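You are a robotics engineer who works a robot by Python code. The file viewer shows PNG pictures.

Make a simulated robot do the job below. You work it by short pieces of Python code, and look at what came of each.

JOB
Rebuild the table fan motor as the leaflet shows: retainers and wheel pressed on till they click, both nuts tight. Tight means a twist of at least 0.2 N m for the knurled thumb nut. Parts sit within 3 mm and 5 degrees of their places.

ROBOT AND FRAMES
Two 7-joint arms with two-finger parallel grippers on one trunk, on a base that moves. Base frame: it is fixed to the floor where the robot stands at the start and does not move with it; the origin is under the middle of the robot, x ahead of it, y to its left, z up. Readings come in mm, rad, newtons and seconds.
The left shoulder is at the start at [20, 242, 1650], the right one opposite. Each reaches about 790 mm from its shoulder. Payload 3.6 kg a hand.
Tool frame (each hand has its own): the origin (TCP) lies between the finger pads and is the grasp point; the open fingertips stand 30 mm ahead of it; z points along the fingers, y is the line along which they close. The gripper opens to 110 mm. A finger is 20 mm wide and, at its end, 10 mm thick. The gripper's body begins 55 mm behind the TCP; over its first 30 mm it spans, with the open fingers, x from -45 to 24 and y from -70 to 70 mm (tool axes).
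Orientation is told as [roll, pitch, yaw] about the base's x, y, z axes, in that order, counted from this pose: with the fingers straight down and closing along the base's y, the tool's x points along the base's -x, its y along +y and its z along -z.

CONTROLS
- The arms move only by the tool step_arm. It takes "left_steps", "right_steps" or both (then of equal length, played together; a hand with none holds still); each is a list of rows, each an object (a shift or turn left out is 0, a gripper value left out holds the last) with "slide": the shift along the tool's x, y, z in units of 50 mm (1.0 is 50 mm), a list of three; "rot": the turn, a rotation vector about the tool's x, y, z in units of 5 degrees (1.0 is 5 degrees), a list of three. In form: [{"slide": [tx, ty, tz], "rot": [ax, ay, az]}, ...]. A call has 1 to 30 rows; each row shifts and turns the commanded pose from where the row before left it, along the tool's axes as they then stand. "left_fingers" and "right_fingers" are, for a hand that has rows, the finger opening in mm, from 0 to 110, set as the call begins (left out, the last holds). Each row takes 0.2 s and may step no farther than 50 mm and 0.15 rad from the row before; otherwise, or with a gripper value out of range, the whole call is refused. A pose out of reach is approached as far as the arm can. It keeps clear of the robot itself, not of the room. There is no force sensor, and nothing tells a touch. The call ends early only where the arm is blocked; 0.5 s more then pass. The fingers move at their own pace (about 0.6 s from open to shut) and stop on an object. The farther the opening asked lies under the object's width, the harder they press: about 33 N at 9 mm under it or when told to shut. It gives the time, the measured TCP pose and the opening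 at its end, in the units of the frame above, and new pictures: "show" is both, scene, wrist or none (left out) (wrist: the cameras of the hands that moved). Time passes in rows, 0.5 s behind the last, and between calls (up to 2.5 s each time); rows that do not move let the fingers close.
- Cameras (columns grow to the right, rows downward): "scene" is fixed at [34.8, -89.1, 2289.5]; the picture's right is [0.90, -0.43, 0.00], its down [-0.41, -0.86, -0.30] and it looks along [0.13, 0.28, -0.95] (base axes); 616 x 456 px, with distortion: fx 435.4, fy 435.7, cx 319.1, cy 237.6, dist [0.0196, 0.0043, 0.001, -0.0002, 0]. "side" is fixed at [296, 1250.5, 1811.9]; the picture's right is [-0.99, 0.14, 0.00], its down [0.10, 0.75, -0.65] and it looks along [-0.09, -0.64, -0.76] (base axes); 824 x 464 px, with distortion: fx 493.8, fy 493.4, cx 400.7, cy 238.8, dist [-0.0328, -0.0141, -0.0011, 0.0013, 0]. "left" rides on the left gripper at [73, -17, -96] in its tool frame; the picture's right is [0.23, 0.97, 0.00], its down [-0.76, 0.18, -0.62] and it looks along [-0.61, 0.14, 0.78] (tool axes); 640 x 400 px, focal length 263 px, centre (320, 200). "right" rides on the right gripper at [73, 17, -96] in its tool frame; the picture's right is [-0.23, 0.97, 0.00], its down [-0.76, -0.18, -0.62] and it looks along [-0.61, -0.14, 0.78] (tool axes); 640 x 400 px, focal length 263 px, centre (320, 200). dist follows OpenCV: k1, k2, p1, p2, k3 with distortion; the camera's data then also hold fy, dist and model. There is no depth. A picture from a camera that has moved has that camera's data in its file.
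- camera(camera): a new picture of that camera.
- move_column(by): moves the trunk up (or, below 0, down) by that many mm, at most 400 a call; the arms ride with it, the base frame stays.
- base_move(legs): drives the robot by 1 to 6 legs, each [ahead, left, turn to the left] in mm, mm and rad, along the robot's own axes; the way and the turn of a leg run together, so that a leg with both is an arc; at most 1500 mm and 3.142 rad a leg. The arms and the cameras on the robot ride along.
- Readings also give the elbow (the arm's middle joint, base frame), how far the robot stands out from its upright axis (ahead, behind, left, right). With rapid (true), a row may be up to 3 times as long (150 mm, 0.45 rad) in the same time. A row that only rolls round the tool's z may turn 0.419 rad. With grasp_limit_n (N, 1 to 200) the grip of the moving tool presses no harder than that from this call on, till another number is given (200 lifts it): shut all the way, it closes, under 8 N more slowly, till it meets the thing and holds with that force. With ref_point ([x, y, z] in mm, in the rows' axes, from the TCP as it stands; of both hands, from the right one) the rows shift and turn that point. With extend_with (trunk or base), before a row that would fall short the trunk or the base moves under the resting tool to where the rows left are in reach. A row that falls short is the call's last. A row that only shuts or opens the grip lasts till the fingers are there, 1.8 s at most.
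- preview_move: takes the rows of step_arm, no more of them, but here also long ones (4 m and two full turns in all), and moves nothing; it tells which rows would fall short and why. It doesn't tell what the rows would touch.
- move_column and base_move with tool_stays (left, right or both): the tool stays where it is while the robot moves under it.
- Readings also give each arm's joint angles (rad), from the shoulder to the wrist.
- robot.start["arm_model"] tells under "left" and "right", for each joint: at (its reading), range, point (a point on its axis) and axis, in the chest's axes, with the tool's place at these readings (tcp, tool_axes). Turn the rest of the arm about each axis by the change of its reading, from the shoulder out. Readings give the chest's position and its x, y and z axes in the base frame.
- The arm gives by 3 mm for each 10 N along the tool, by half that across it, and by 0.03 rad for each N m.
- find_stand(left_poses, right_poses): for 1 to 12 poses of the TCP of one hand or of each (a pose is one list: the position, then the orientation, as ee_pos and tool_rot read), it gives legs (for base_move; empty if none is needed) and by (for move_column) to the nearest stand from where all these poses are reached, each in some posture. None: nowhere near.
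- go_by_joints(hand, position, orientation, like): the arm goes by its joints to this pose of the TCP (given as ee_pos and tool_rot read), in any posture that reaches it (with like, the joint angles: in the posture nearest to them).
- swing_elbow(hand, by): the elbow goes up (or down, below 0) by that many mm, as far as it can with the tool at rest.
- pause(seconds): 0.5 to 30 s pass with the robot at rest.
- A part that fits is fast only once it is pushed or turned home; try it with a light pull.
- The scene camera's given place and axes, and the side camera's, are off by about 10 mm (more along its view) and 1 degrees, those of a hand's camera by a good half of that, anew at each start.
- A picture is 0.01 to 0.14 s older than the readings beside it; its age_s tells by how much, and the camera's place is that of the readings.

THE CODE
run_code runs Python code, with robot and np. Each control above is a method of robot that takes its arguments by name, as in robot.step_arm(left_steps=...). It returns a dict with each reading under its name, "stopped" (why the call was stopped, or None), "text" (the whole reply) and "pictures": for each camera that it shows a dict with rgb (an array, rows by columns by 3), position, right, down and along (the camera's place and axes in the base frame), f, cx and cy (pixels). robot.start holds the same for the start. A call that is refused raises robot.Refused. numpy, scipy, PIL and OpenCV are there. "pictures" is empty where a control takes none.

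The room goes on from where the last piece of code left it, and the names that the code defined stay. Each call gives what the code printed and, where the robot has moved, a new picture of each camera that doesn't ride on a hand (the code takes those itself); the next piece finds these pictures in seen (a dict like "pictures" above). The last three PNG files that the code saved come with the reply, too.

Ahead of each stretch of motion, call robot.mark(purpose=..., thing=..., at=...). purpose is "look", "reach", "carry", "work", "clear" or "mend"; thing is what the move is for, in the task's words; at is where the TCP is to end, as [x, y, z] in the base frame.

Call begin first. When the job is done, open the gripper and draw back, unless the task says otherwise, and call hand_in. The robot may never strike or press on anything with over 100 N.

Request:
begin()

```text
The code runs in /workdir/runs/start0.
t: 0.0
left_ee_pos: [374.6, 168.2, 1129.9]
left_tool_rot: [-0.001, 0.001, -0.001]
left_finger_gap: 110.1
left_joint angles: [0.134, -0.084, -0.136, 1.436, 0.56, -1.929, 0.77]
left_elbow: [90.0, 211.5, 1344.7]
right_ee_pos: [265.7, -499.5, 1147.1]
right_tool_rot: [0.001, 0.001, -0.002]
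right_finger_gap: 110.1
right_joint angles: [-0.105, 0.33, 0.497, 1.531, 0.974, -1.948, 0.15]
right_elbow: [16.3, -356.8, 1359.7]
trunk travel left (down, up): [-763.0, 0.0]
robot x, y, heading: [-1.0, 1.2, 0.004]
stands out: [435.0, 270.0, 299.0, 569.0]
chest position: [0.7, -1.4, 1650.2]
chest axes: [[1.0, 0.0, 0.0008], [0.0, 1.0, 0.0001], [-0.0008, -0.0001, 1.0]]
at 0 s; pictures: scene, side
```

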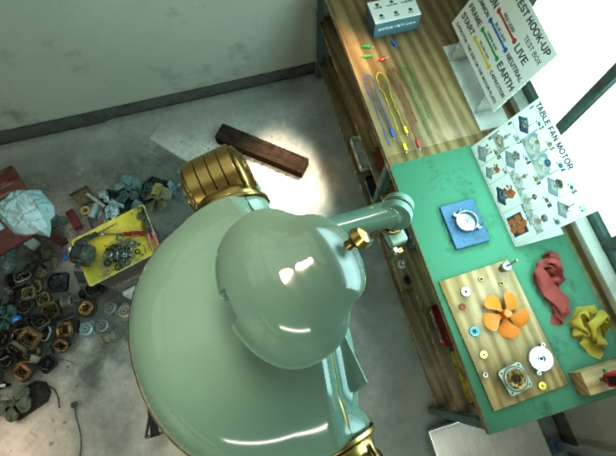

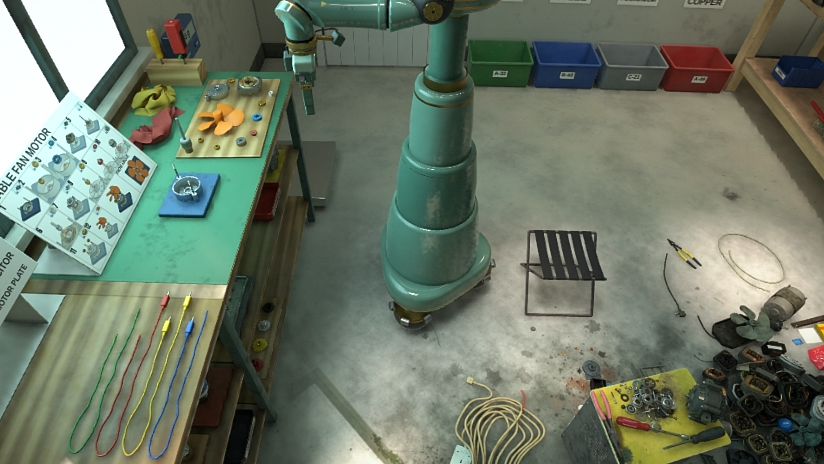

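```python
import numpy as np, cv2
from PIL import Image
print(robot.start.keys())
print(robot.start['arm_model'])
P={}
for c in ['scene','side','left','right']:
    r=robot.camera(camera=c)
    p=r['pictures'][c]; P[c]=p
    print(c,{k:v for k,v in p.items() if k!='rgb'}, p['rgb'].shape)
def save(name,img,crop=None,s=1):
    if crop: img=img[crop[1]:crop[3],crop[0]:crop[2]]
    if s!=1: img=cv2.resize(img,None,fx=s,fy=s,interpolation=cv2.INTER_CUBIC)
    Image.fromarray(img).save(name)
save('l.png',P['left']['rgb'],s=2)
save('r.png',P['right']['rgb'],s=2)
save('s.png',P['scene']['rgb'],(400,90,616,430),4)
```

```text
dict_keys(['stopped', 'text', 't', 'left_ee_pos', 'left_tool_rot', 'left_finger_gap', 'left_joint angles', 'left_elbow', 'right_ee_pos', 'right_tool_rot', 'right_finger_gap', 'right_joint angles', 'right_elbow', 'trunk travel left (down, up)', 'robot x, y, heading', 'stands out', 'chest position', 'chest axes', 'pictures', 'arm_model'])
{'left': {'at': [0.13509, -0.0843, -0.13579, 1.43658, 0.5606, -1.92911, 0.77021], 'range': [[-1.15192, 2.96706], [-0.40143, 2.56563], [-2.56563, 2.56563], [0.03491, 2.51327], [-2.86234, 2.86234], [-2.86234, 2.86234], [-3.00197, 3.00197]], 'point': [[19.6, 173.9, 0.2], [19.6, 241.9, 0.2], [32.2, 234.1, -92.2], [90.1, 211.7, -303.6], [181.4, 196.5, -331.6], [375.1, 168.1, -329.4], [375.1, 168.1, -384.4]], 'axis': [[0.0, -1.0, 0.0001], [0.9909, 0.0, 0.1348], [-0.1344, 0.0843, 0.9873], [-0.1453, -0.9873, 0.0645], [-0.9894, 0.1449, -0.0114], [-0.6023, -0.6215, 0.501], [0.0013, 0.0001, 1.0]], 'slides': [False, False, False, False, False, False, False], 'tcp': [374.9, 168.1, -519.4], 'tool_axes': [[-1.0, 0.0, 0.0013], [0.0, 1.0, -0.0001], [-0.0013, -0.0001, -1.0]]}, 'right': {'at': [-0.10489, 0.32934, 0.49829, 1.53118, 0.97302, -1.94744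, 0.1508], 'range': [[-1.15192, 2.96706], [-0.40143, 2.56563], [-2.56563, 2.56563], [0.03491, 2.51327], [-2.86234, 2.86234], [-2.86234, 2.86234], [-3.00197, 3.00197]], 'point': [[19.6, -173.5, 0.3], [19.6, -241.5, 0.3], [10.4, -271.8, -87.8], [14.7, -355.6, -291.5], [92.4, -407.3, -316.7], [265.7, -498.3, -311.9], [265.7, -498.3, -366.9]], 'axis': [[0.0, -1.0, 0.0001], [-0.9945, 0.0, 0.1045], [-0.0989, -0.3235, -0.941], [-0.4456, -0.8312, 0.3326], [0.8851, -0.4647, 0.0246], [0.1296, -0.856, -0.5004], [-0.0011, 0.0001, -1.0]], 'slides': [False, False, False, False, False, False, False], 'tcp': [265.5, -498.3, -501.9], 'tool_axes': [[-1.0, 0.0, 0.0011], [0.0, 1.0, 0.0001], [-0.0011, 0.0001, -1.0]]}}
scene {'position': array([  34.8,  -89.1, 2289.5]), 'right': array([ 0.9022, -0.4314,  0.    ]), 'down': array([-0.4109, -0.8592, -0.3049]), 'along': array([ 0.1315,  0.2751, -0.9524]), 'f': 435.4, 'cx': 319.1, 'cy': 237.6, 'fy': 435.7, 'dist': array([ 0.0196,  0.0043,  0.001 , -0.0002,  0.    ]), 'model': 'radial', 'age_s': 0.119} (456, 616, 3)
side {'position': array([ 296. , 1250.5, 1811.9]), 'right': array([-0.9905,  0.1379,  0.    ]), 'down': array([ 0.1049,  0.7538, -0.6487]), 'along': array([-0.0894, -0.6425, -0.7611]), 'f': 493.8, 'cx': 400.7, 'cy': 238.8, 'fy': 493.4, 'dist': array([-0.0328, -0.0141, -0.0011,  0.0013,  0.    ]), 'model': 'radial', 'age_s': 0.11} (464, 824, 3)
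left {'position': array([ 301.1,  150.2, 1225.4]), 'right': array([-2.280e-01,  9.736e-01,  3.000e-04]), 'down': array([0.7621, 0.1782, 0.6225]), 'along': array([ 0.606 ,  0.1422, -0.7827]), 'f': 263.1, 'cx': 320.0, 'cy': 200.0, 'age_s': 0.118} (400, 640, 3)
right {'position': array([ 193.6, -481.9, 1242.9]), 'right': array([2.278e-01, 9.737e-01, 5.000e-04]), 'down': array([ 0.7615, -0.1784,  0.623 ]), 'along': array([ 0.6068, -0.1416, -0.7821]), 'f': 263.1, 'cx': 320.0, 'cy': 200.0, 'age_s': 0.116} (400, 640, 3)
at 0 s; pictures: l.png, r.png, s.png
```

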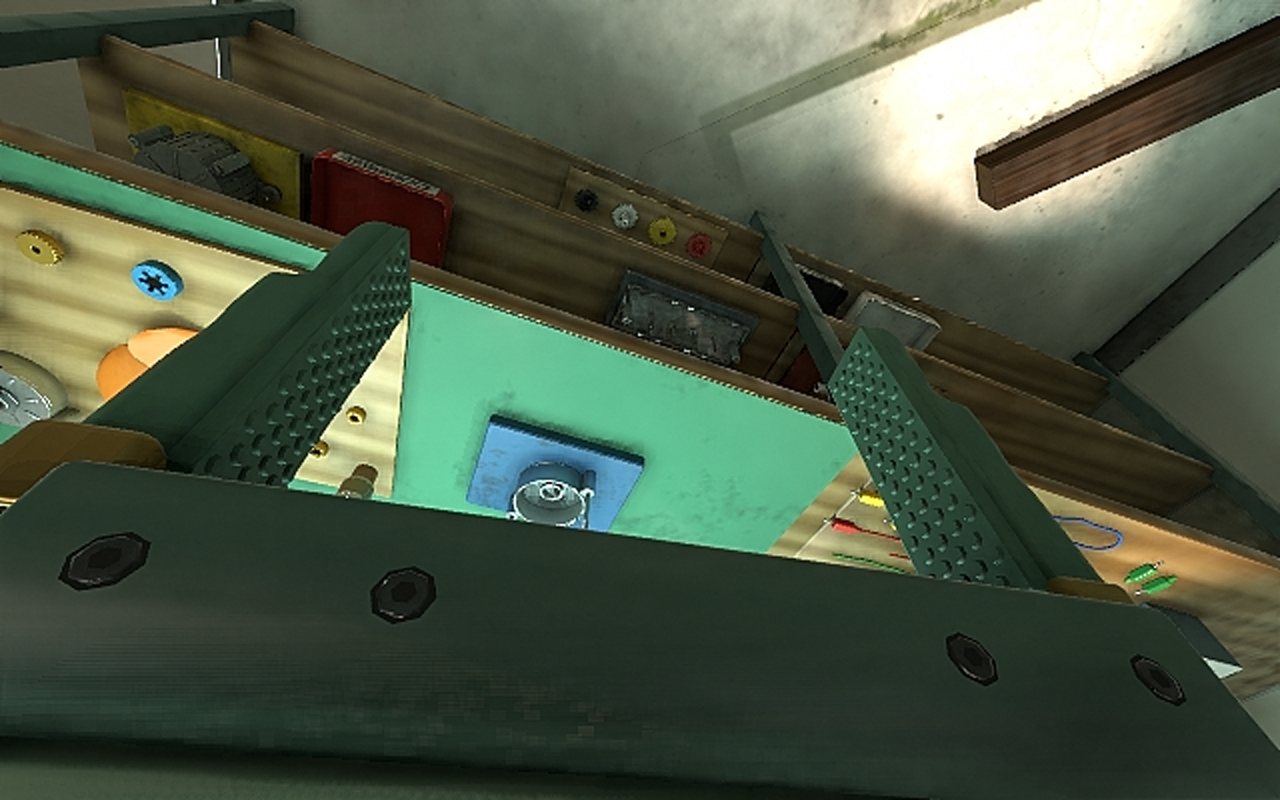

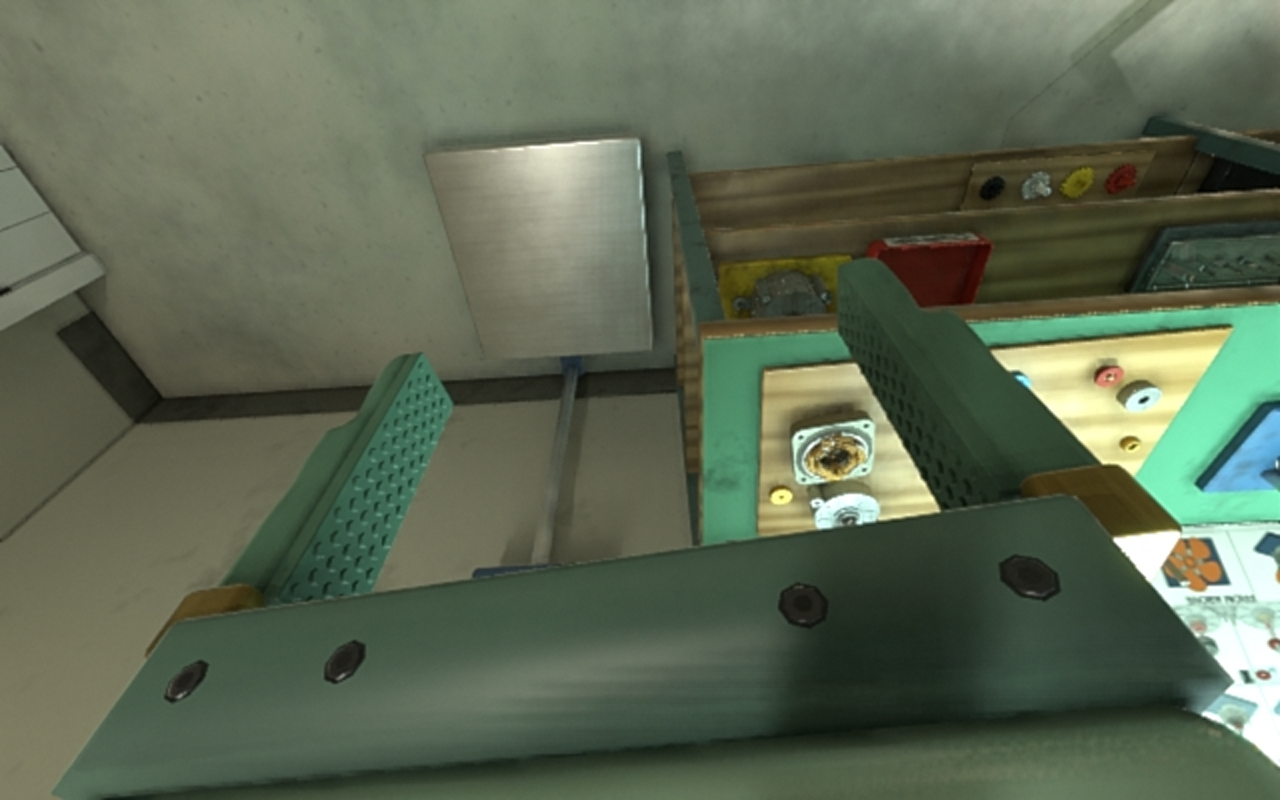

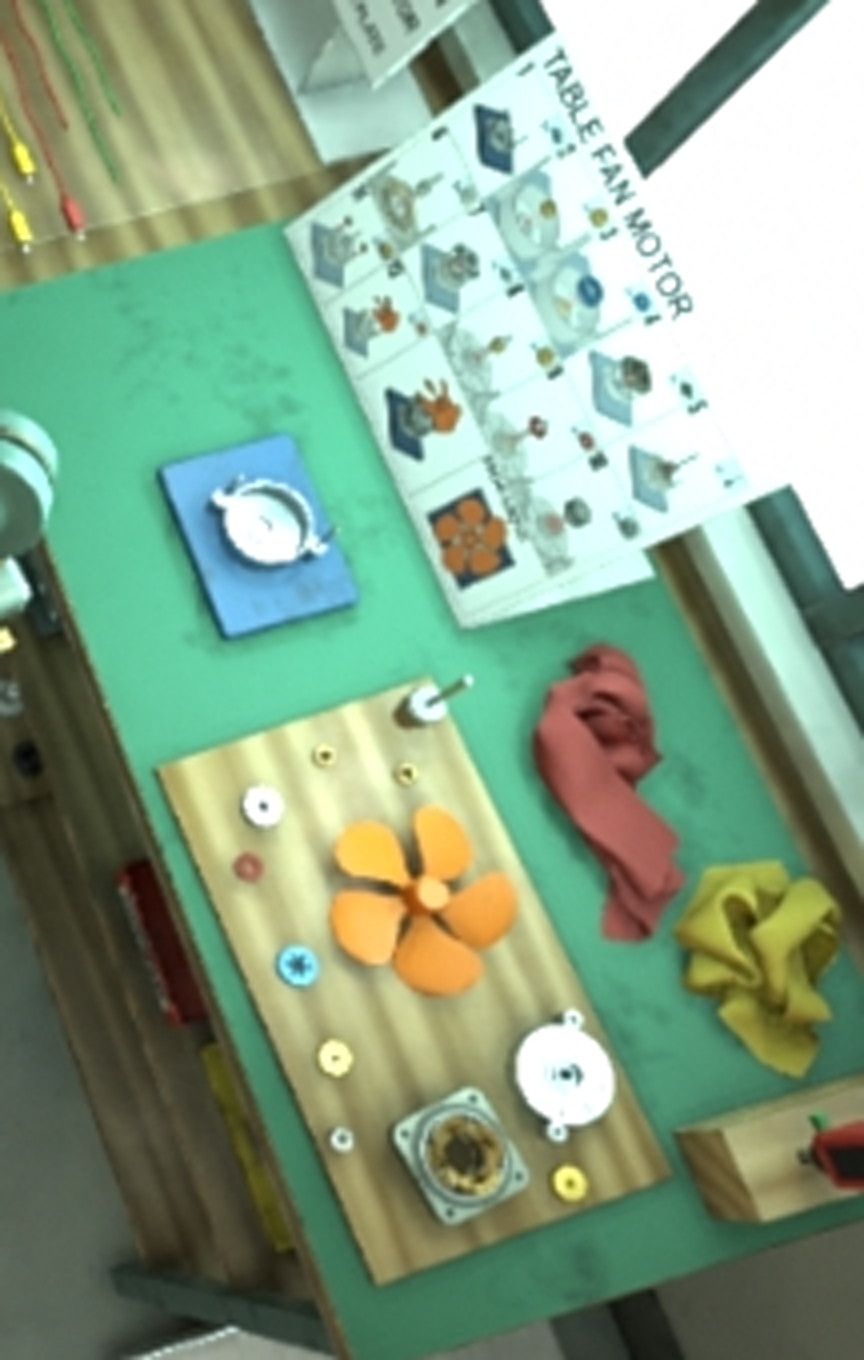

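```python
def avg(c,n=8):
    acc=0
    for i in range(n):
        p=robot.camera(camera=c)['pictures'][c]; acc=acc+p['rgb'].astype(float)
    p=dict(p); p['rgb']=np.clip(acc/n+.5,0,255).astype(np.uint8); return p
for c in P: P[c]=avg(c)
def ray(p,u,v):
    fy=p.get('fy',p['f'])
    if 'dist' in p and p['dist'] is not None:
        K=np.array([[p['f'],0,p['cx']],[0,fy,p['cy']],[0,0,1]])
        x,y=cv2.undistortPoints(np.array([[[u,v]]],float),K,np.array(p['dist']))[0,0]
    else: x,y=(u-p['cx'])/p['f'],(v-p['cy'])/fy
    d=np.array(p['right'])*x+np.array(p['down'])*y+np.array(p['along'])
    return np.array(p['position'],float),d/np.linalg.norm(d)
def proj(p,X):
    X=np.atleast_2d(X)-p['position']
    c=np.stack([X@p['right'],X@p['down'],X@p['along']],1)
    K=np.array([[p['f'],0,p['cx']],[0,p.get('fy',p['f']),p['cy']],[0,0,1]])
    return cv2.projectPoints(c,np.zeros(3),np.zeros(3),K,np.array(p.get('dist',np.zeros(5)),float))[0][:,0]
def onz(p,u,v,z):
    o,d=ray(p,u,v); return o+d*(z-o[2])/d[2]
def tri(obs):
    A=0;b=0
    R=[ray(*o) for o in obs]
    for o,d in R:
        M=np.eye(3)-np.outer(d,d);A=A+M;b=b+M@o
    X=np.linalg.solve(A,b)
    return X,[round(float(np.linalg.norm(np.cross(X-o,d))),1) for o,d in R]
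save('a.png',P['side']['rgb'],(0,60,300,290),5)
save('b.png',P['scene']['rgb'],(460,90,600,255),7)
save('c.png',P['scene']['rgb'],(430,250,570,420),7)
```

```text
at 0 s; pictures: a.png, b.png, c.png
```

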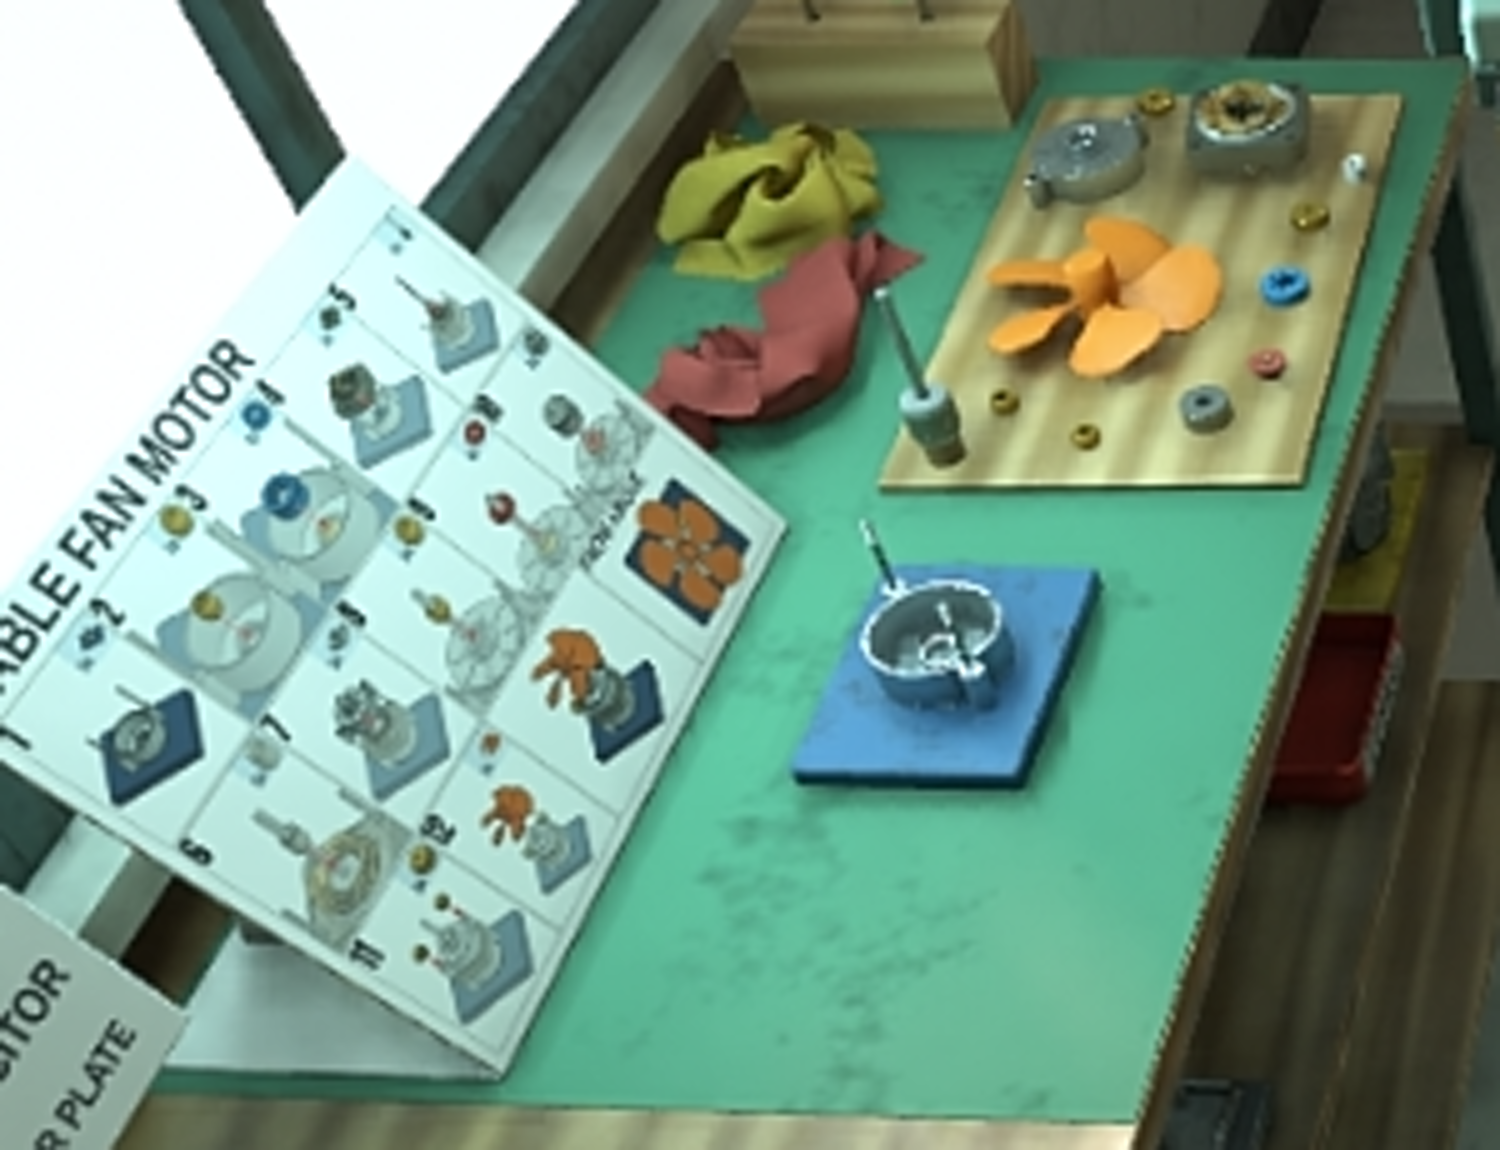

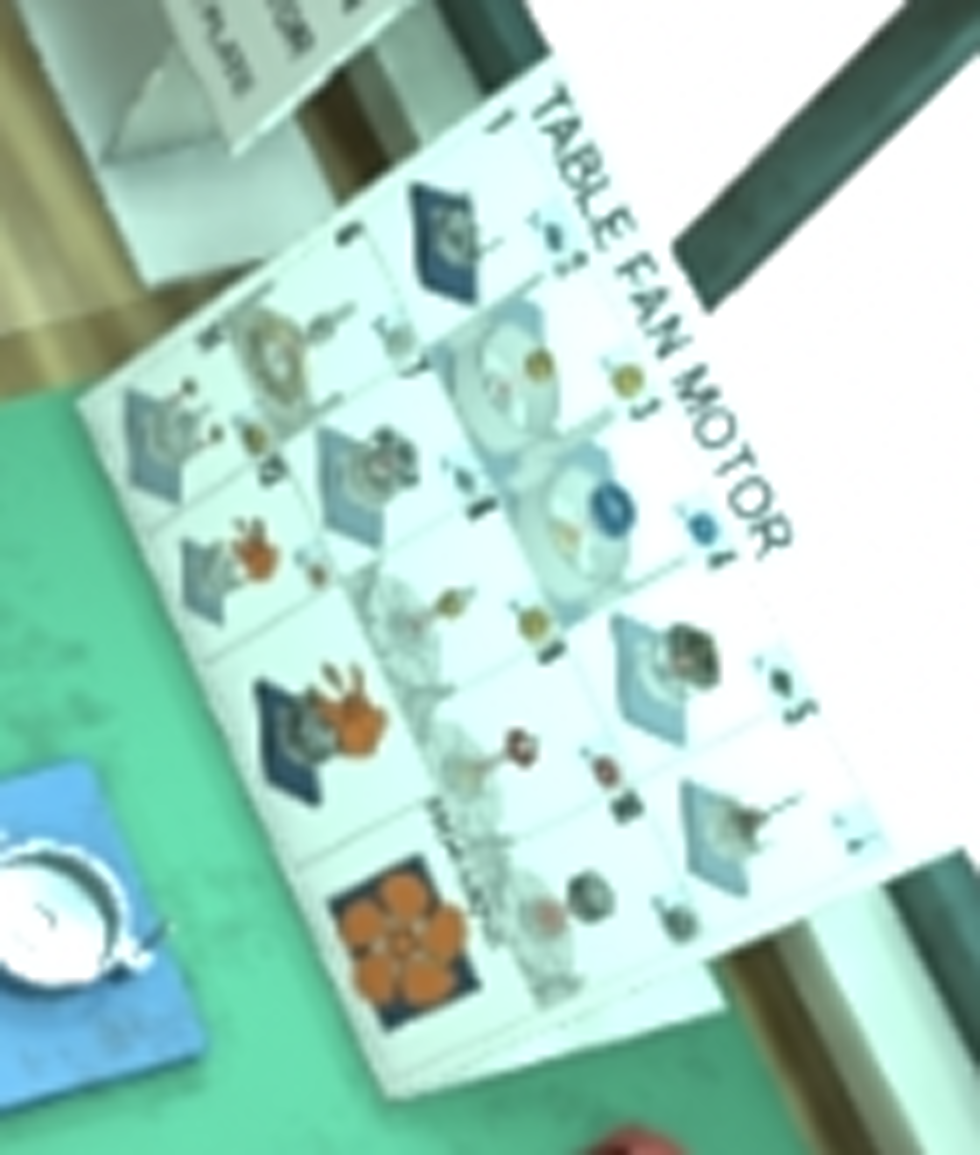

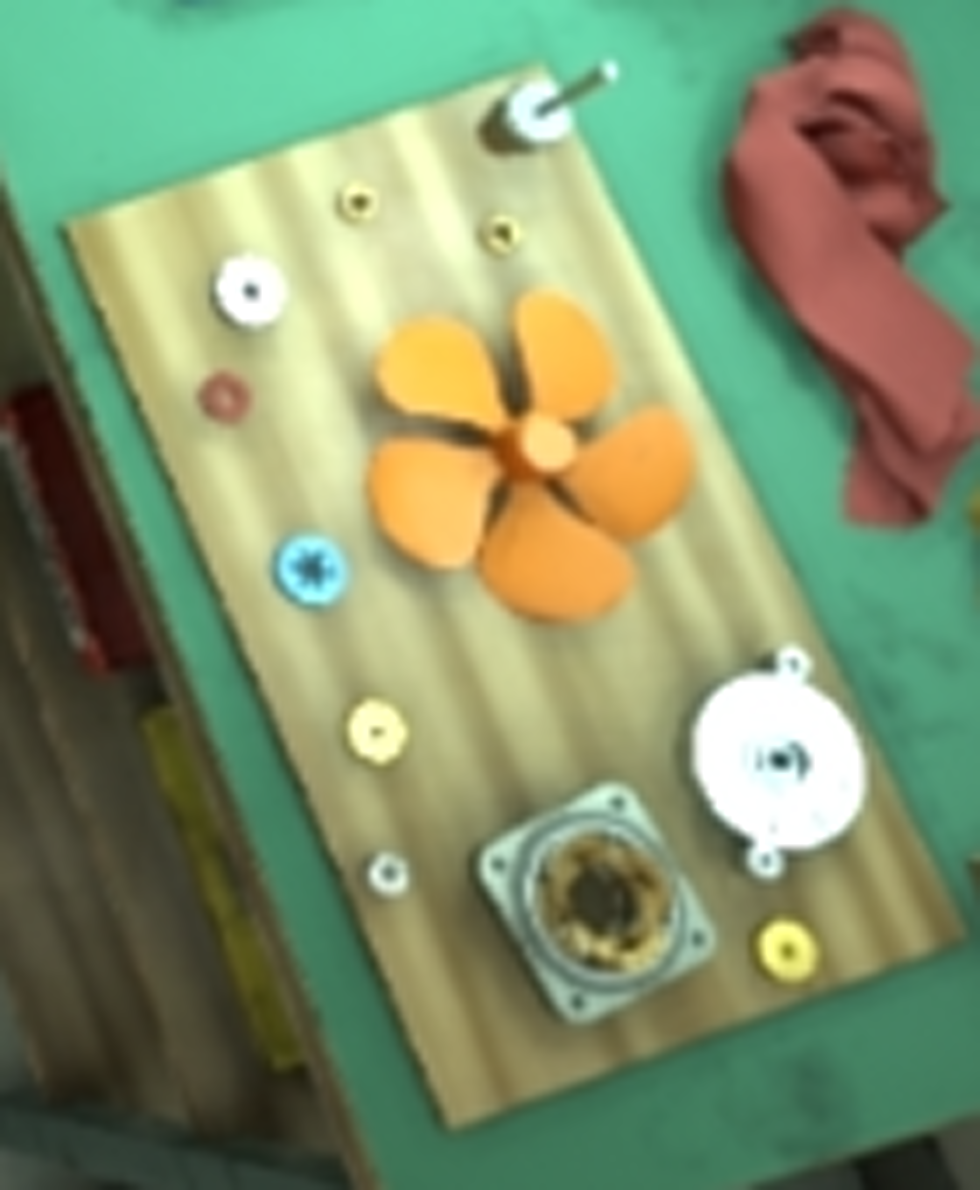

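```python
def S(u,v): return (P['scene'],430+(u+.5)/7-.5,250+(v+.5)/7-.5)
def D(u,v): return (P['side'],(u+.5)/5-.5,60+(v+.5)/5-.5)
def B(u,v): return (P['scene'],460+(u+.5)/7-.5,90+(v+.5)/7-.5)
def S4(u,v): return (P['scene'],400+(u+.5)/4-.5,90+(v+.5)/4-.5)
pts={'c1':[S(68,222),D(1306,484)],'c2':[S(545,65),D(880,485)],'c3':[S(968,932),D(1048,97)],'c4':[S(452,1130),D(1402,95)],
'rotor_tip':[S(608,72),D(882,293)],'rotor_top':[S(538,112),D(924,398)],'nutA':[S(358,202),D(1086,433)],'nutB':[S(502,233),D(1004,398)],
'cap':[S(250,290),D(1205,402)],'red':[S(225,397),D(1268,358)],'blue':[S(312,570),D(1285,281)],'felt1':[S(377,732),D(1309,213)],'sleeve':[S(388,873),D(1354,162)],
'stator':[S(603,900),D(1246,104)],'cover':[S(780,760),D(1084,134)],'felt2':[S(787,950),D(1155,98)],'wheel':[S(548,443),D(1087,260)],
'L1':[B(76,400),D(503,1075)],'L2':[B(390,1100),D(790,525)],'J1':[S4(160,468),D(1024,775)],'J2':[S4(288,434),D(795,773)],'J3':[S4(357,598),D(868,567)],'J4':[S4(226,635),D(1098,568)],
'stud':[S4(337,526),D(866,523)],'ear':[S4(316,546),D(895,590)],'ear2':[S4(220,497),D(968,665)]}
X0={}
for k,o in pts.items():
    X,e=tri(o);X0[k]=X;print(k,X.round(1),e)
```

```text
c1 [554.4  16.3 812. ] [9.4, 9.4]
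c2 [814.5 -16.  813.5] [14.2, 14.2]
c3 [ 758.2 -442.6  819.7] [14.4, 14.4]
c4 [ 500.8 -415.4  815.4] [12.8, 12.8]
rotor_tip [774.8 -37.1 937.6] [14.6, 14.6]
rotor_top [774.8 -36.7 860.4] [14.7, 14.7]
nutA [687.5 -36.4 823.9] [13.4, 13.4]
nutB [743.2 -79.4 823.9] [14.0, 14.0]
cap [614.3 -51.5 828.7] [12.6, 12.6]
red [576.5 -90.8 829.2] [12.9, 12.9]
blue [ 571.4 -178.1  826.4] [12.5, 12.5]
felt1 [ 558.8 -253.5  827.7] [12.5, 12.5]
sleeve [ 529.3 -308.1  830.2] [12.7, 12.7]
stator [ 601.9 -354.9  853.9] [12.9, 12.9]
cover [ 712.1 -339.   849.2] [15.1, 15.1]
felt2 [ 675.2 -412.3  829.8] [14.2, 14.2]
wheel [ 691.4 -173.1  858. ] [13.8, 13.8]
L1 [937.2 422.3 806.9] [16.2, 16.2]
L2 [866.3  10.1 809.6] [14.4, 14.4]
J1 [695.2 254.5 818.8] [11.3, 11.3]
J2 [821.4 234.4 816.6] [14.0, 14.0]
J3 [798.5  73.2 821. ] [20.5, 20.5]
J4 [667.6  92.2 823. ] [13.2, 13.2]
stud [771.2 126.  899.2] [14.1, 14.1]
ear [771.6 125.8 848.5] [14.6, 14.6]
ear2 [718.1 200.4 853.1] [15.2, 15.2]
at 0 s; pictures: none, as the robot has not moved
```

```python
save('a.png',P['side']['rgb'],(200,60,560,460),3)
for n,(u,v) in {'edge1':(227,290),'edge2':(292,73)}.items(): print(n,onz(P['side'],u,v,812))
for n,(u,v) in {'edge1':(391,165),'edge2':(488,433)}.items(): print(n,onz(P['scene'],u,v,812))
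def pose(x,y,z,yaw=0): return [x,y,z,0,0,yaw]
rp=[pose(745,163,850,-.15),pose(745,163,1050,-.15),pose(775,-37,880,-.15),pose(712,-339,840,-.15),pose(675,-412,825,-.15),pose(529,-308,825,-.15),pose(576,-90,825,-.15)]
print(robot.find_stand(right_poses=rp)['text'])
print(robot.find_stand(left_poses=rp)['text'])
```

```text
edge1 [624.37811463 511.62717528 812.        ]
edge2 [ 470.59202516 -460.80203837  812.        ]
edge1 [606.44621926 479.57248049 812.        ]
edge2 [ 436.90386669 -459.73048754  812.        ]
legs: [[225.0, 150.0, 0.0], [0.0, 0.0, 0.262]]
by: -500.0
legs: [[225.0, -300.0, 0.0], [0.0, 0.0, -0.262]]
by: -500.0
at 0 s; pictures: scene, side, a.png
```

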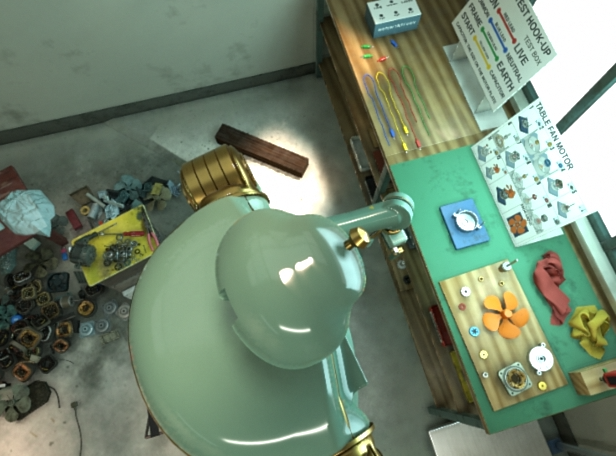

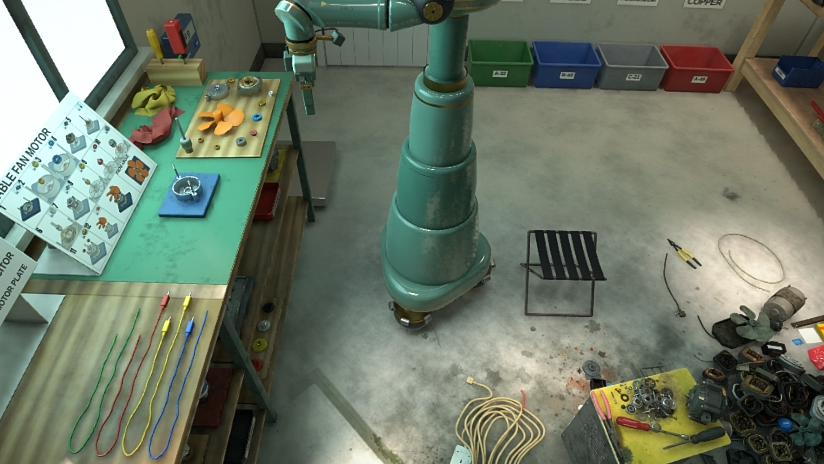

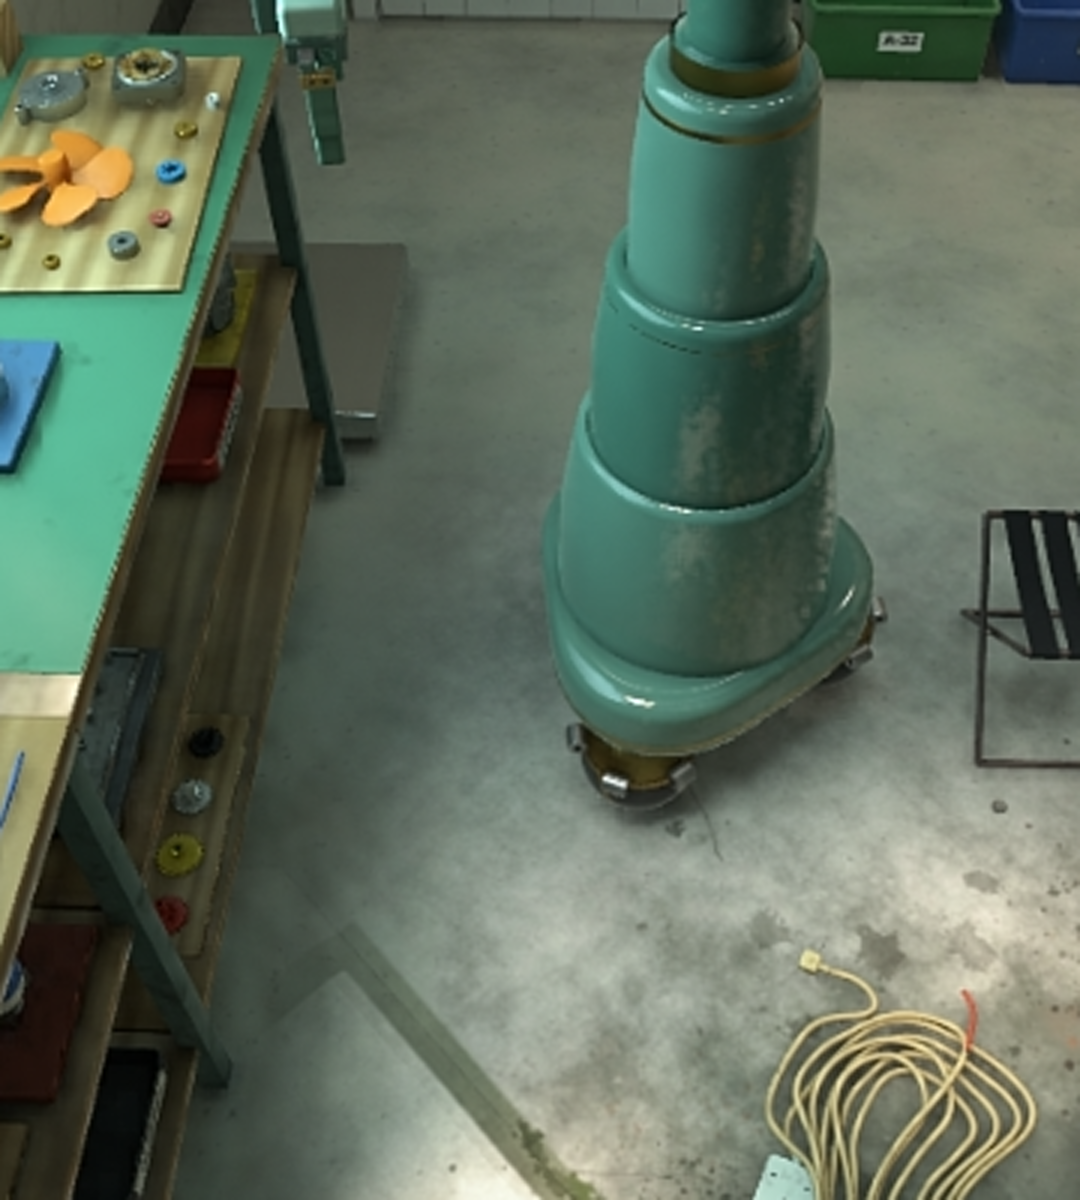

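```python
from scipy.spatial.transform import Rotation as Rot
from scipy.optimize import least_squares
AM=robot.start['arm_model']
R0=np.diag([-1.,1,-1])
def Rm(rpy): return Rot.from_euler('xyz',rpy).as_matrix()@R0
def rpy(R): return Rot.from_matrix(R@R0.T).as_euler('xyz')
def fk(h,q):
    m=AM[h];R=np.eye(3);t=np.zeros(3);pts=[];axs=[]
    for i in range(7):
        a=np.array(m['axis'][i],float);a/=np.linalg.norm(a);p=np.array(m['point'][i])
        pts.append(R@p+t);axs.append(R@a)
        Ri=Rot.from_rotvec(a*(q[i]-m['at'][i])).as_matrix()
        t=R@(p-Ri@p)+t;R=R@Ri
    return R@np.array(m['tcp'])+t,R@np.array(m['tool_axes']).T,np.array(pts),np.array(axs)
def ik(h,p,R,chest,hd,q0=None,w=3):
    C=Rot.from_euler('z',hd).as_matrix();pc=C.T@(np.array(p)-chest);Rc=C.T@R
    rg=np.array(AM[h]['range']);q0=np.array(AM[h]['at'] if q0 is None else q0)
    def f(q):
        a,b,_,_=fk(h,q);return np.r_[a-pc,200*Rot.from_matrix(b@Rc.T).as_rotvec(),.1*w*(q-q0)]
    s=least_squares(f,np.clip(q0,rg[:,0]+.03,rg[:,1]-.03),bounds=(rg[:,0]+.02,rg[:,1]-.02))
    return s.x,np.linalg.norm(s.fun[:6]),C@fk(h,s.x)[2][3]+chest
BY=-0.124
nb=np.array([np.cos(BY),np.sin(BY),0]);vb=np.array([-np.sin(BY),np.cos(BY),0])
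for k in X0: print(k,round(X0[k]@nb),round(X0[k]@vb),end=' | ')
print()
tg={'jig':(745,163,850),'jigh':(745,163,1080),'stud':(772,126,890),'rotor':(775,-37,880),'cover':(712,-339,840),'felt2':(675,-412,835),'sleeve':(529,-308,835),'red':(576,-90,835),'redh':(576,-90,980)}
for u,v,hd,z in [(265,200,BY,1250),(265,220,BY+.1,1250),(265,220,BY+.1,1280)]:
    ch=nb*u+vb*v+[0,0,z];print('stand',ch.round(),hd)
    for k,p in tg.items():
        q,e,el=ik('right',p,Rm([0,0,BY]),ch,hd);print('  ',k,q.round(2),round(e,1),el.round())
```

```text
c1 548 85 | c2 810 85 | c3 807 -345 | c4 548 -350 | rotor_tip 773 59 | rotor_top 773 59 | nutA 687 49 | nutB 747 13 | cap 616 25 | red 583 -19 | blue 589 -106 | felt1 586 -182 | sleeve 563 -240 | stator 641 -278 | cover 749 -248 | felt2 721 -326 | wheel 708 -86 | L1 878 535 | L2 858 117 | J1 658 339 | J2 786 334 | J3 783 171 | J4 651 174 | stud 750 220 | ear 750 220 | ear2 688 288 | 
stand [ 288.  166. 1250.] -0.124
   jig [ 0.67 -0.38 -0.49  0.9   0.72 -2.04  1.3 ] 0.0 [ 489.   27. 1044.]
   jigh [ 1.29 -0.1  -1.07  1.22  2.1  -2.52  2.15] 0.0 [ 582.  -58. 1179.]
   stud [ 0.73 -0.38 -0.33  0.94  0.72 -2.18  1.26] 0.0 [ 503.   21. 1056.]
   rotor [ 0.64 -0.31  0.13  1.18  0.49 -2.27  0.83] 0.0 [ 490.  -12. 1029.]
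   cover [ 0.62  0.3   0.26  1.01  0.78 -2.08  0.33] 0.0 [ 459. -198. 1026.]
   felt2 [ 0.62  0.45  0.29  0.89  0.82 -1.98  0.16] 0.0 [ 442. -241. 1041.]
   sleeve [ 0.07  0.09  0.59  1.84  1.07 -2.56  0.45] 0.0 [ 319. -127.  944.]
   red [ 0.   -0.37  0.2   2.    0.55 -2.44  0.6 ] 0.0 [320.  27. 958.]
   redh [ 0.71  0.85 -0.88  2.26  2.05 -2.4   2.06] 0.0 [ 409. -314. 1094.]
stand [ 290.  186. 1250.] -0.023999999999999994
   jig [ 0.52 -0.38 -0.23  1.15  0.56 -2.18  1.23] 0.0 [ 475.   62. 1016.]
   jigh [ 1.33  0.13 -1.16  1.42  2.2  -2.43  2.22] 0.0 [ 610.  -79. 1186.]
   stud [ 0.61 -0.38 -0.1   1.19  0.61 -2.33  1.2 ] 0.0 [ 495.   58. 1030.]
   rotor [ 0.58 -0.26  0.25  1.35  0.53 -2.38  0.81] 0.0 [ 496.   12. 1012.]
   cover [ 0.51  0.4   0.37  1.09  0.88 -2.13  0.33] 0.0 [ 463. -191. 1017.]
   felt2 [ 0.5   0.56  0.39  0.94  0.91 -2.    0.15] 0.0 [ 447. -234. 1036.]
   sleeve [-0.16  0.34  0.57  1.86  1.31 -2.42  0.59] 0.0 [ 280. -174.  961.]
   red [-0.02 -0.35  0.35  2.08  0.62 -2.47  0.57] 0.0 [328.  41. 953.]
   redh [ 0.5   1.01 -0.66  2.35  2.03 -2.35  2.01] 0.0 [ 405. -313. 1102.]
stand [ 290.  186. 1280.] -0.023999999999999994
   jig [ 0.52 -0.38 -0.21  1.05  0.46 -2.03  1.14] 0.0 [ 474.   61. 1045.]
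   jigh [ 1.22  0.12 -1.1   1.42  2.1  -2.47  2.21] 0.0 [ 602.  -74. 1185.]
   stud [ 0.59 -0.38 -0.08  1.11  0.49 -2.18  1.1 ] 0.0 [ 492.   57. 1057.]
   rotor [ 0.55 -0.2   0.19  1.28  0.53 -2.25  0.79] 0.0 [ 490.   -4. 1034.]
   cover [ 0.51  0.41  0.33  0.99  0.82 -1.97  0.26] 0.0 [ 462. -194. 1047.]
   felt2 [ 0.51  0.56  0.35  0.82  0.85 -1.84  0.06] 0.0 [ 450. -235. 1068.]
   sleeve [-0.13  0.27  0.6   1.78  1.13 -2.28  0.42] 0.0 [ 287. -154.  983.]
   red [-0.08 -0.25  0.28  2.    0.64 -2.34  0.6 ] 0.0 [310.  12. 975.]
   redh [ 0.35  0.94 -0.58  2.31  1.91 -2.36  1.94] 0.0 [ 389. -301. 1103.]
at 0 s; pictures: none, as the robot has not moved
```

```python
def A3(u,v): return (P['side'],200+u/3,60+v/3)
for n,(u,v,z) in {'wheel hub':(638,755,80),'wheel front roller':(575,738,80),'wheel rear roller':(683,775,80),'bottom':(640,808,0),'rear':(880,608,80),'body front':(552,620,200),'bodyfront2':(543,540,200),'leg1':(343,484,0),'leg2':(230,1085,0),'shelf':(322,430,150),'shelf2':(195,1050,150),'scale':(378,440,0)}.items():
    X=onz(*A3(u,v),z);print(n,X.round(),round(X@nb),round(X@vb))
for u,v,hd,z in [(255,230,BY+.15,1260),(255,240,BY+.15,1250),(255,250,BY+.2,1260)]:
    ch=nb*u+vb*v+[0,0,z];print('stand',ch.round(),hd)
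    for k,p in tg.items():
        q,e,el=ik('right',p,Rm([0,0,BY]),ch,hd);print('  ',k,q.round(2),round(e,1),el.round())
```

```text
wheel hub [ 98. 184.  80.] 75 195
wheel front roller [180. 145.  80.] 161 166
wheel rear roller [ 43. 224.  80.] 15 227
bottom [100. 221.   0.] 71 231
rear [-295.  -17.   80.] -290 -53
body front [195.  29. 200.] 190 53
bodyfront2 [ 191. -115.  200.] 204 -91
leg1 [ 493. -452.    0.] 545 -387
leg2 [659. 537.   0.] 588 614
shelf [ 507. -431.  150.] 556 -365
shelf2 [670. 550. 150.] 596 628
scale [ 432. -546.    0.] 496 -488
stand [ 281.  197. 1260.] 0.025999999999999995
   jig [ 0.5  -0.38 -0.11  1.17  0.47 -2.15  1.14] 0.0 [ 469.   79. 1022.]
   jigh [ 1.29  0.22 -1.14  1.47  2.18 -2.44  2.22] 0.0 [ 610.  -79. 1187.]
   stud [ 0.59 -0.38  0.02  1.21  0.5  -2.29  1.1 ] 0.0 [ 490.   76. 1036.]
   rotor [ 0.57 -0.19  0.28  1.35  0.56 -2.36  0.8 ] 0.0 [ 495.   13. 1016.]
   cover [ 0.49  0.47  0.38  1.03  0.88 -2.05  0.29] 0.0 [ 464. -190. 1031.]
   felt2 [ 0.48  0.62  0.41  0.85  0.91 -1.91  0.09] 0.0 [ 451. -231. 1054.]
   sleeve [-0.17  0.33  0.65  1.81  1.26 -2.35  0.5 ] 0.0 [ 284. -163.  971.]
   red [-0.03 -0.29  0.4   2.06  0.67 -2.45  0.58] 0.0 [324.  35. 958.]
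   redh [ 0.33  1.05 -0.5   2.35  1.97 -2.3   1.93] 0.0 [ 392. -306. 1110.]
stand [ 283.  207. 1250.] 0.025999999999999995
   jig [ 0.49 -0.38 -0.09  1.24  0.49 -2.22  1.14] 0.0 [ 467.   88. 1009.]
   jigh [ 1.33  0.26 -1.16  1.5   2.22 -2.42  2.22] 0.0 [ 612.  -80. 1187.]
   stud [ 0.59 -0.38  0.04  1.26  0.53 -2.36  1.11] 0.0 [ 491.   86. 1025.]
   rotor [ 0.58 -0.2   0.32  1.38  0.56 -2.41  0.79] 0.0 [ 499.   24. 1008.]
   cover [ 0.5   0.48  0.39  1.03  0.9  -2.08  0.29] 0.0 [ 467. -186. 1026.]
   felt2 [ 0.5   0.64  0.41  0.83  0.92 -1.92  0.08] 0.0 [ 454. -227. 1050.]
   sleeve [-0.19  0.39  0.65  1.81  1.33 -2.36  0.54] 0.0 [ 281. -170.  969.]
   red [ 0.01 -0.31  0.46  2.08  0.68 -2.5   0.55] 0.0 [334.  51. 950.]
   redh [ 0.32  1.09 -0.47  2.35  2.   -2.28  1.9 ] 0.0 [ 389. -304. 1112.]
stand [ 284.  217. 1260.] 0.07600000000000001
   jig [ 0.44 -0.38  0.01  1.31  0.43 -2.2   1.07] 0.0 [ 463.  104. 1011.]
   jigh [ 1.29  0.36 -1.15  1.59  2.22 -2.41  2.25] 0.0 [ 620.  -85. 1189.]
   stud [ 0.55 -0.38  0.13  1.34  0.46 -2.35  1.04] 0.0 [ 488.  103. 1027.]
   rotor [ 0.54 -0.16  0.36  1.43  0.59 -2.41  0.77] 0.0 [ 500.   29. 1008.]
   cover [ 0.43  0.54  0.44  1.02  0.93 -2.03  0.26] 0.0 [ 468. -183. 1034.]
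   felt2 [ 0.44  0.7   0.45  0.8   0.94 -1.86  0.03] 0.0 [ 459. -223. 1062.]
   sleeve [-0.24  0.37  0.73  1.78  1.29 -2.29  0.45] 0.0 [ 286. -157.  980.]
   red [-0.04 -0.26  0.5   2.09  0.74 -2.47  0.56] 0.0 [330.  45. 955.]
   redh [ 0.08  1.15 -0.27  2.38  1.92 -2.18  1.81] 0.0 [ 382. -301. 1129.]
at 0 s; pictures: none, as the robot has not moved
```

```python
robot.mark(purpose='reach',thing='motor parts on the bench',at=[584,-276,1147])
r=robot.base_move(legs=[[300,200,0.046]])
print(r['text'])
LOG=[]
def snap(c,n=6):
    acc=0;pos=0
    for i in range(n):
        rr=robot.camera(camera=c);p=rr['pictures'][c];acc=acc+p['rgb'].astype(float)
    p=dict(p);p['f32']=(acc/n).astype(np.float32);p['rgb']=np.clip(acc/n+.5,0,255).astype(np.uint8);p['cam']=c
    p['read']={k:v for k,v in rr.items() if k not in('pictures','text')}
    p['id']=len(LOG);LOG.append(p);return p
pl=snap('left');pr=snap('right');print(pl['read'])
save('l.png',pl['rgb'],s=2);save('r.png',pr['rgb'],s=2)
```

```text
t: 4.1
left_ee_pos: [662.1, 394.1, 1129.4]
left_tool_rot: [0.0, 0.002, 0.049]
left_finger_gap: 110.1
left_joint angles: [0.148, -0.014, -0.222, 1.435, 0.644, -1.929, 0.848]
left_elbow: [379.0, 442.9, 1344.7]
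right_ee_pos: [585.4, -277.9, 1147.8]
right_tool_rot: [0.0, 0.001, 0.05]
right_finger_gap: 110.1
right_joint angles: [-0.105, 0.33, 0.497, 1.531, 0.972, -1.948, 0.15]
right_elbow: [330.0, -145.1, 1357.8]
trunk travel left (down, up): [-763.0, 0.0]
robot x, y, heading: [291.6, 207.3, 0.046]
stands out: [436.0, 310.0, 303.0, 568.0]
chest position: [297.2, 207.9, 1651.5]
chest axes: [[0.9988, 0.049, -0.0001], [-0.049, 0.9988, -0.0006], [0.0001, 0.0006, 1.0]]
{'stopped': None, 'taken': ''}
at 4 s; pictures: scene, side, l.png, r.png
```

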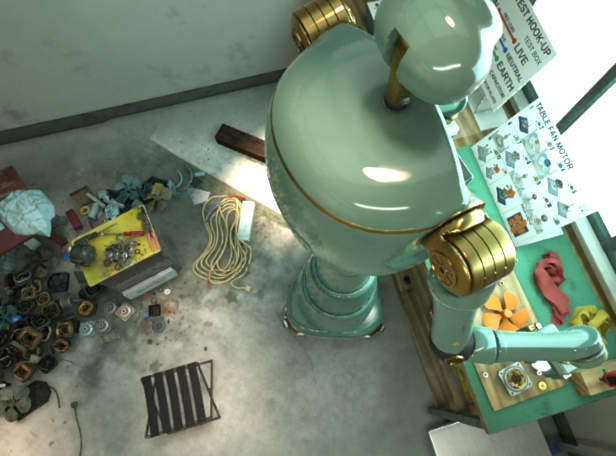

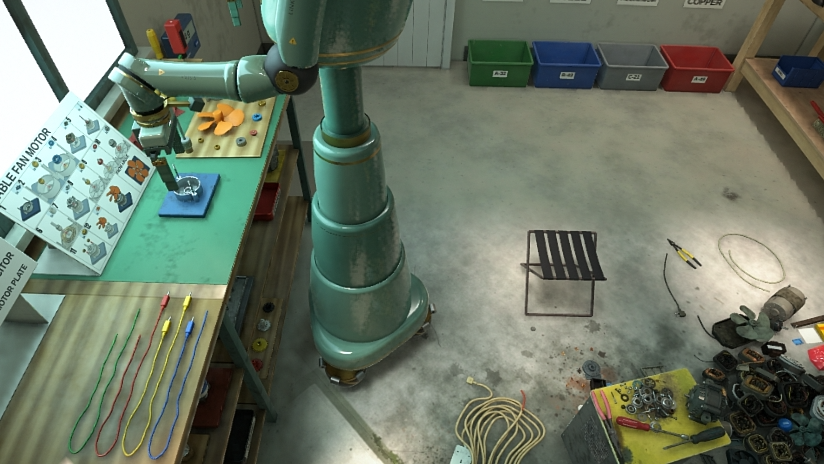

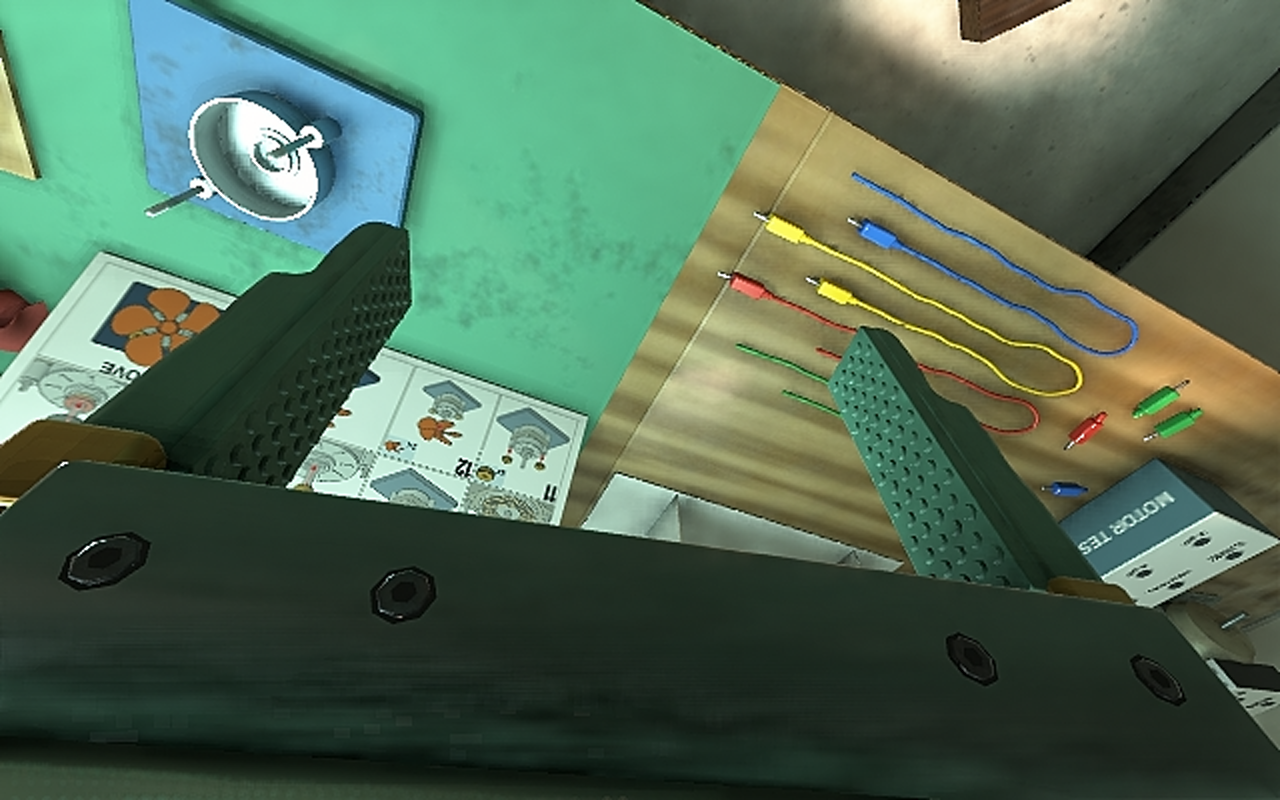

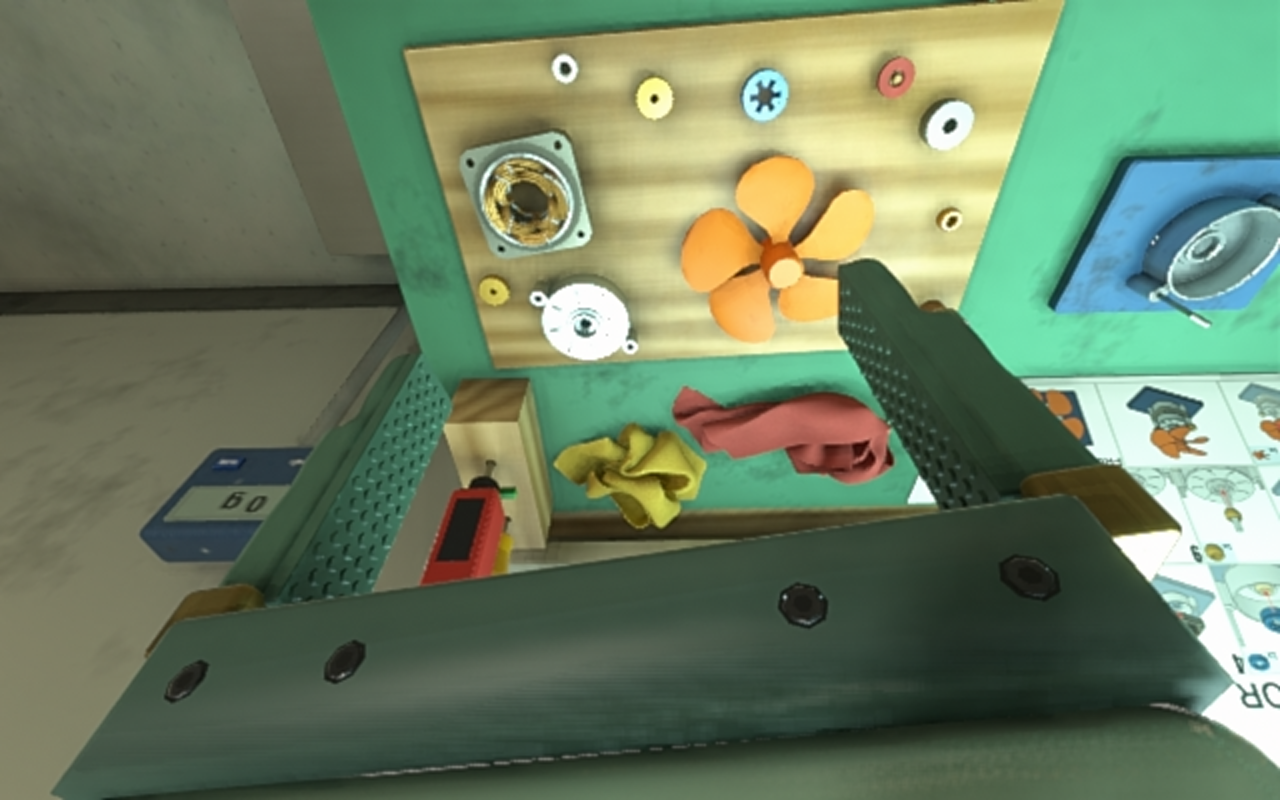

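```python
ST=dict(r)
def upd(r):
    global ST
    ST={k:v for k,v in r.items() if k!='pictures'}
    return r
upd(r);pl['read']=ST;pr['read']=ST
def snap(c,n=6):
    acc=0
    for i in range(n):
        p=robot.camera(camera=c)['pictures'][c];acc=acc+p['rgb'].astype(float)
    p=dict(p);p['f32']=(acc/n).astype(np.float32);p['rgb']=np.clip(acc/n+.5,0,255).astype(np.uint8);p['cam']=c
    p['read']=ST;p['id']=len(LOG);LOG.append(p);return p
robot.mark(purpose='reach',thing='motor parts on the bench',at=[585,-278,1003])
r=upd(robot.move_column(by=-145));print(r['stopped'],r['left_ee_pos'],r['right_ee_pos'])
r=upd(robot.move_column(by=-245,tool_stays='both'));print(r['text'])
pl=snap('left');pr=snap('right')
save('l.png',pl['rgb'],s=2);save('r.png',pr['rgb'],s=2)
```

```text
None [660.8, 393.1, 986.8] [585.5, -279.2, 1002.8]
t: 7.9
left_ee_pos: [661.1, 392.8, 986.8]
left_tool_rot: [0.0, 0.001, 0.049]
left_finger_gap: 110.1
left_joint angles: [0.134, -0.073, -0.157, 1.607, 0.702, -2.166, 0.911]
left_elbow: [374.6, 424.1, 1156.8]
left hand out of reach, approached as far as the arm can: row 1
right_ee_pos: [585.6, -279.1, 1002.3]
right_tool_rot: [0.0, -0.001, 0.05]
right_finger_gap: 110.1
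right_joint angles: [-0.237, 0.578, 0.339, 1.686, 1.264, -1.965, 0.428]
right_elbow: [302.2, -216.0, 1205.6]
trunk travel left (down, up): [-573.0, 190.0]
robot x, y, heading: [291.4, 207.1, 0.046]
stands out: [435.0, 309.0, 303.0, 569.0]
chest position: [297.6, 206.6, 1460.5]
chest axes: [[0.9987, 0.049, -0.0107], [-0.049, 0.9988, 0.0001], [0.0107, 0.0004, 0.9999]]
at 8 s; pictures: scene, side, l.png, r.png
```

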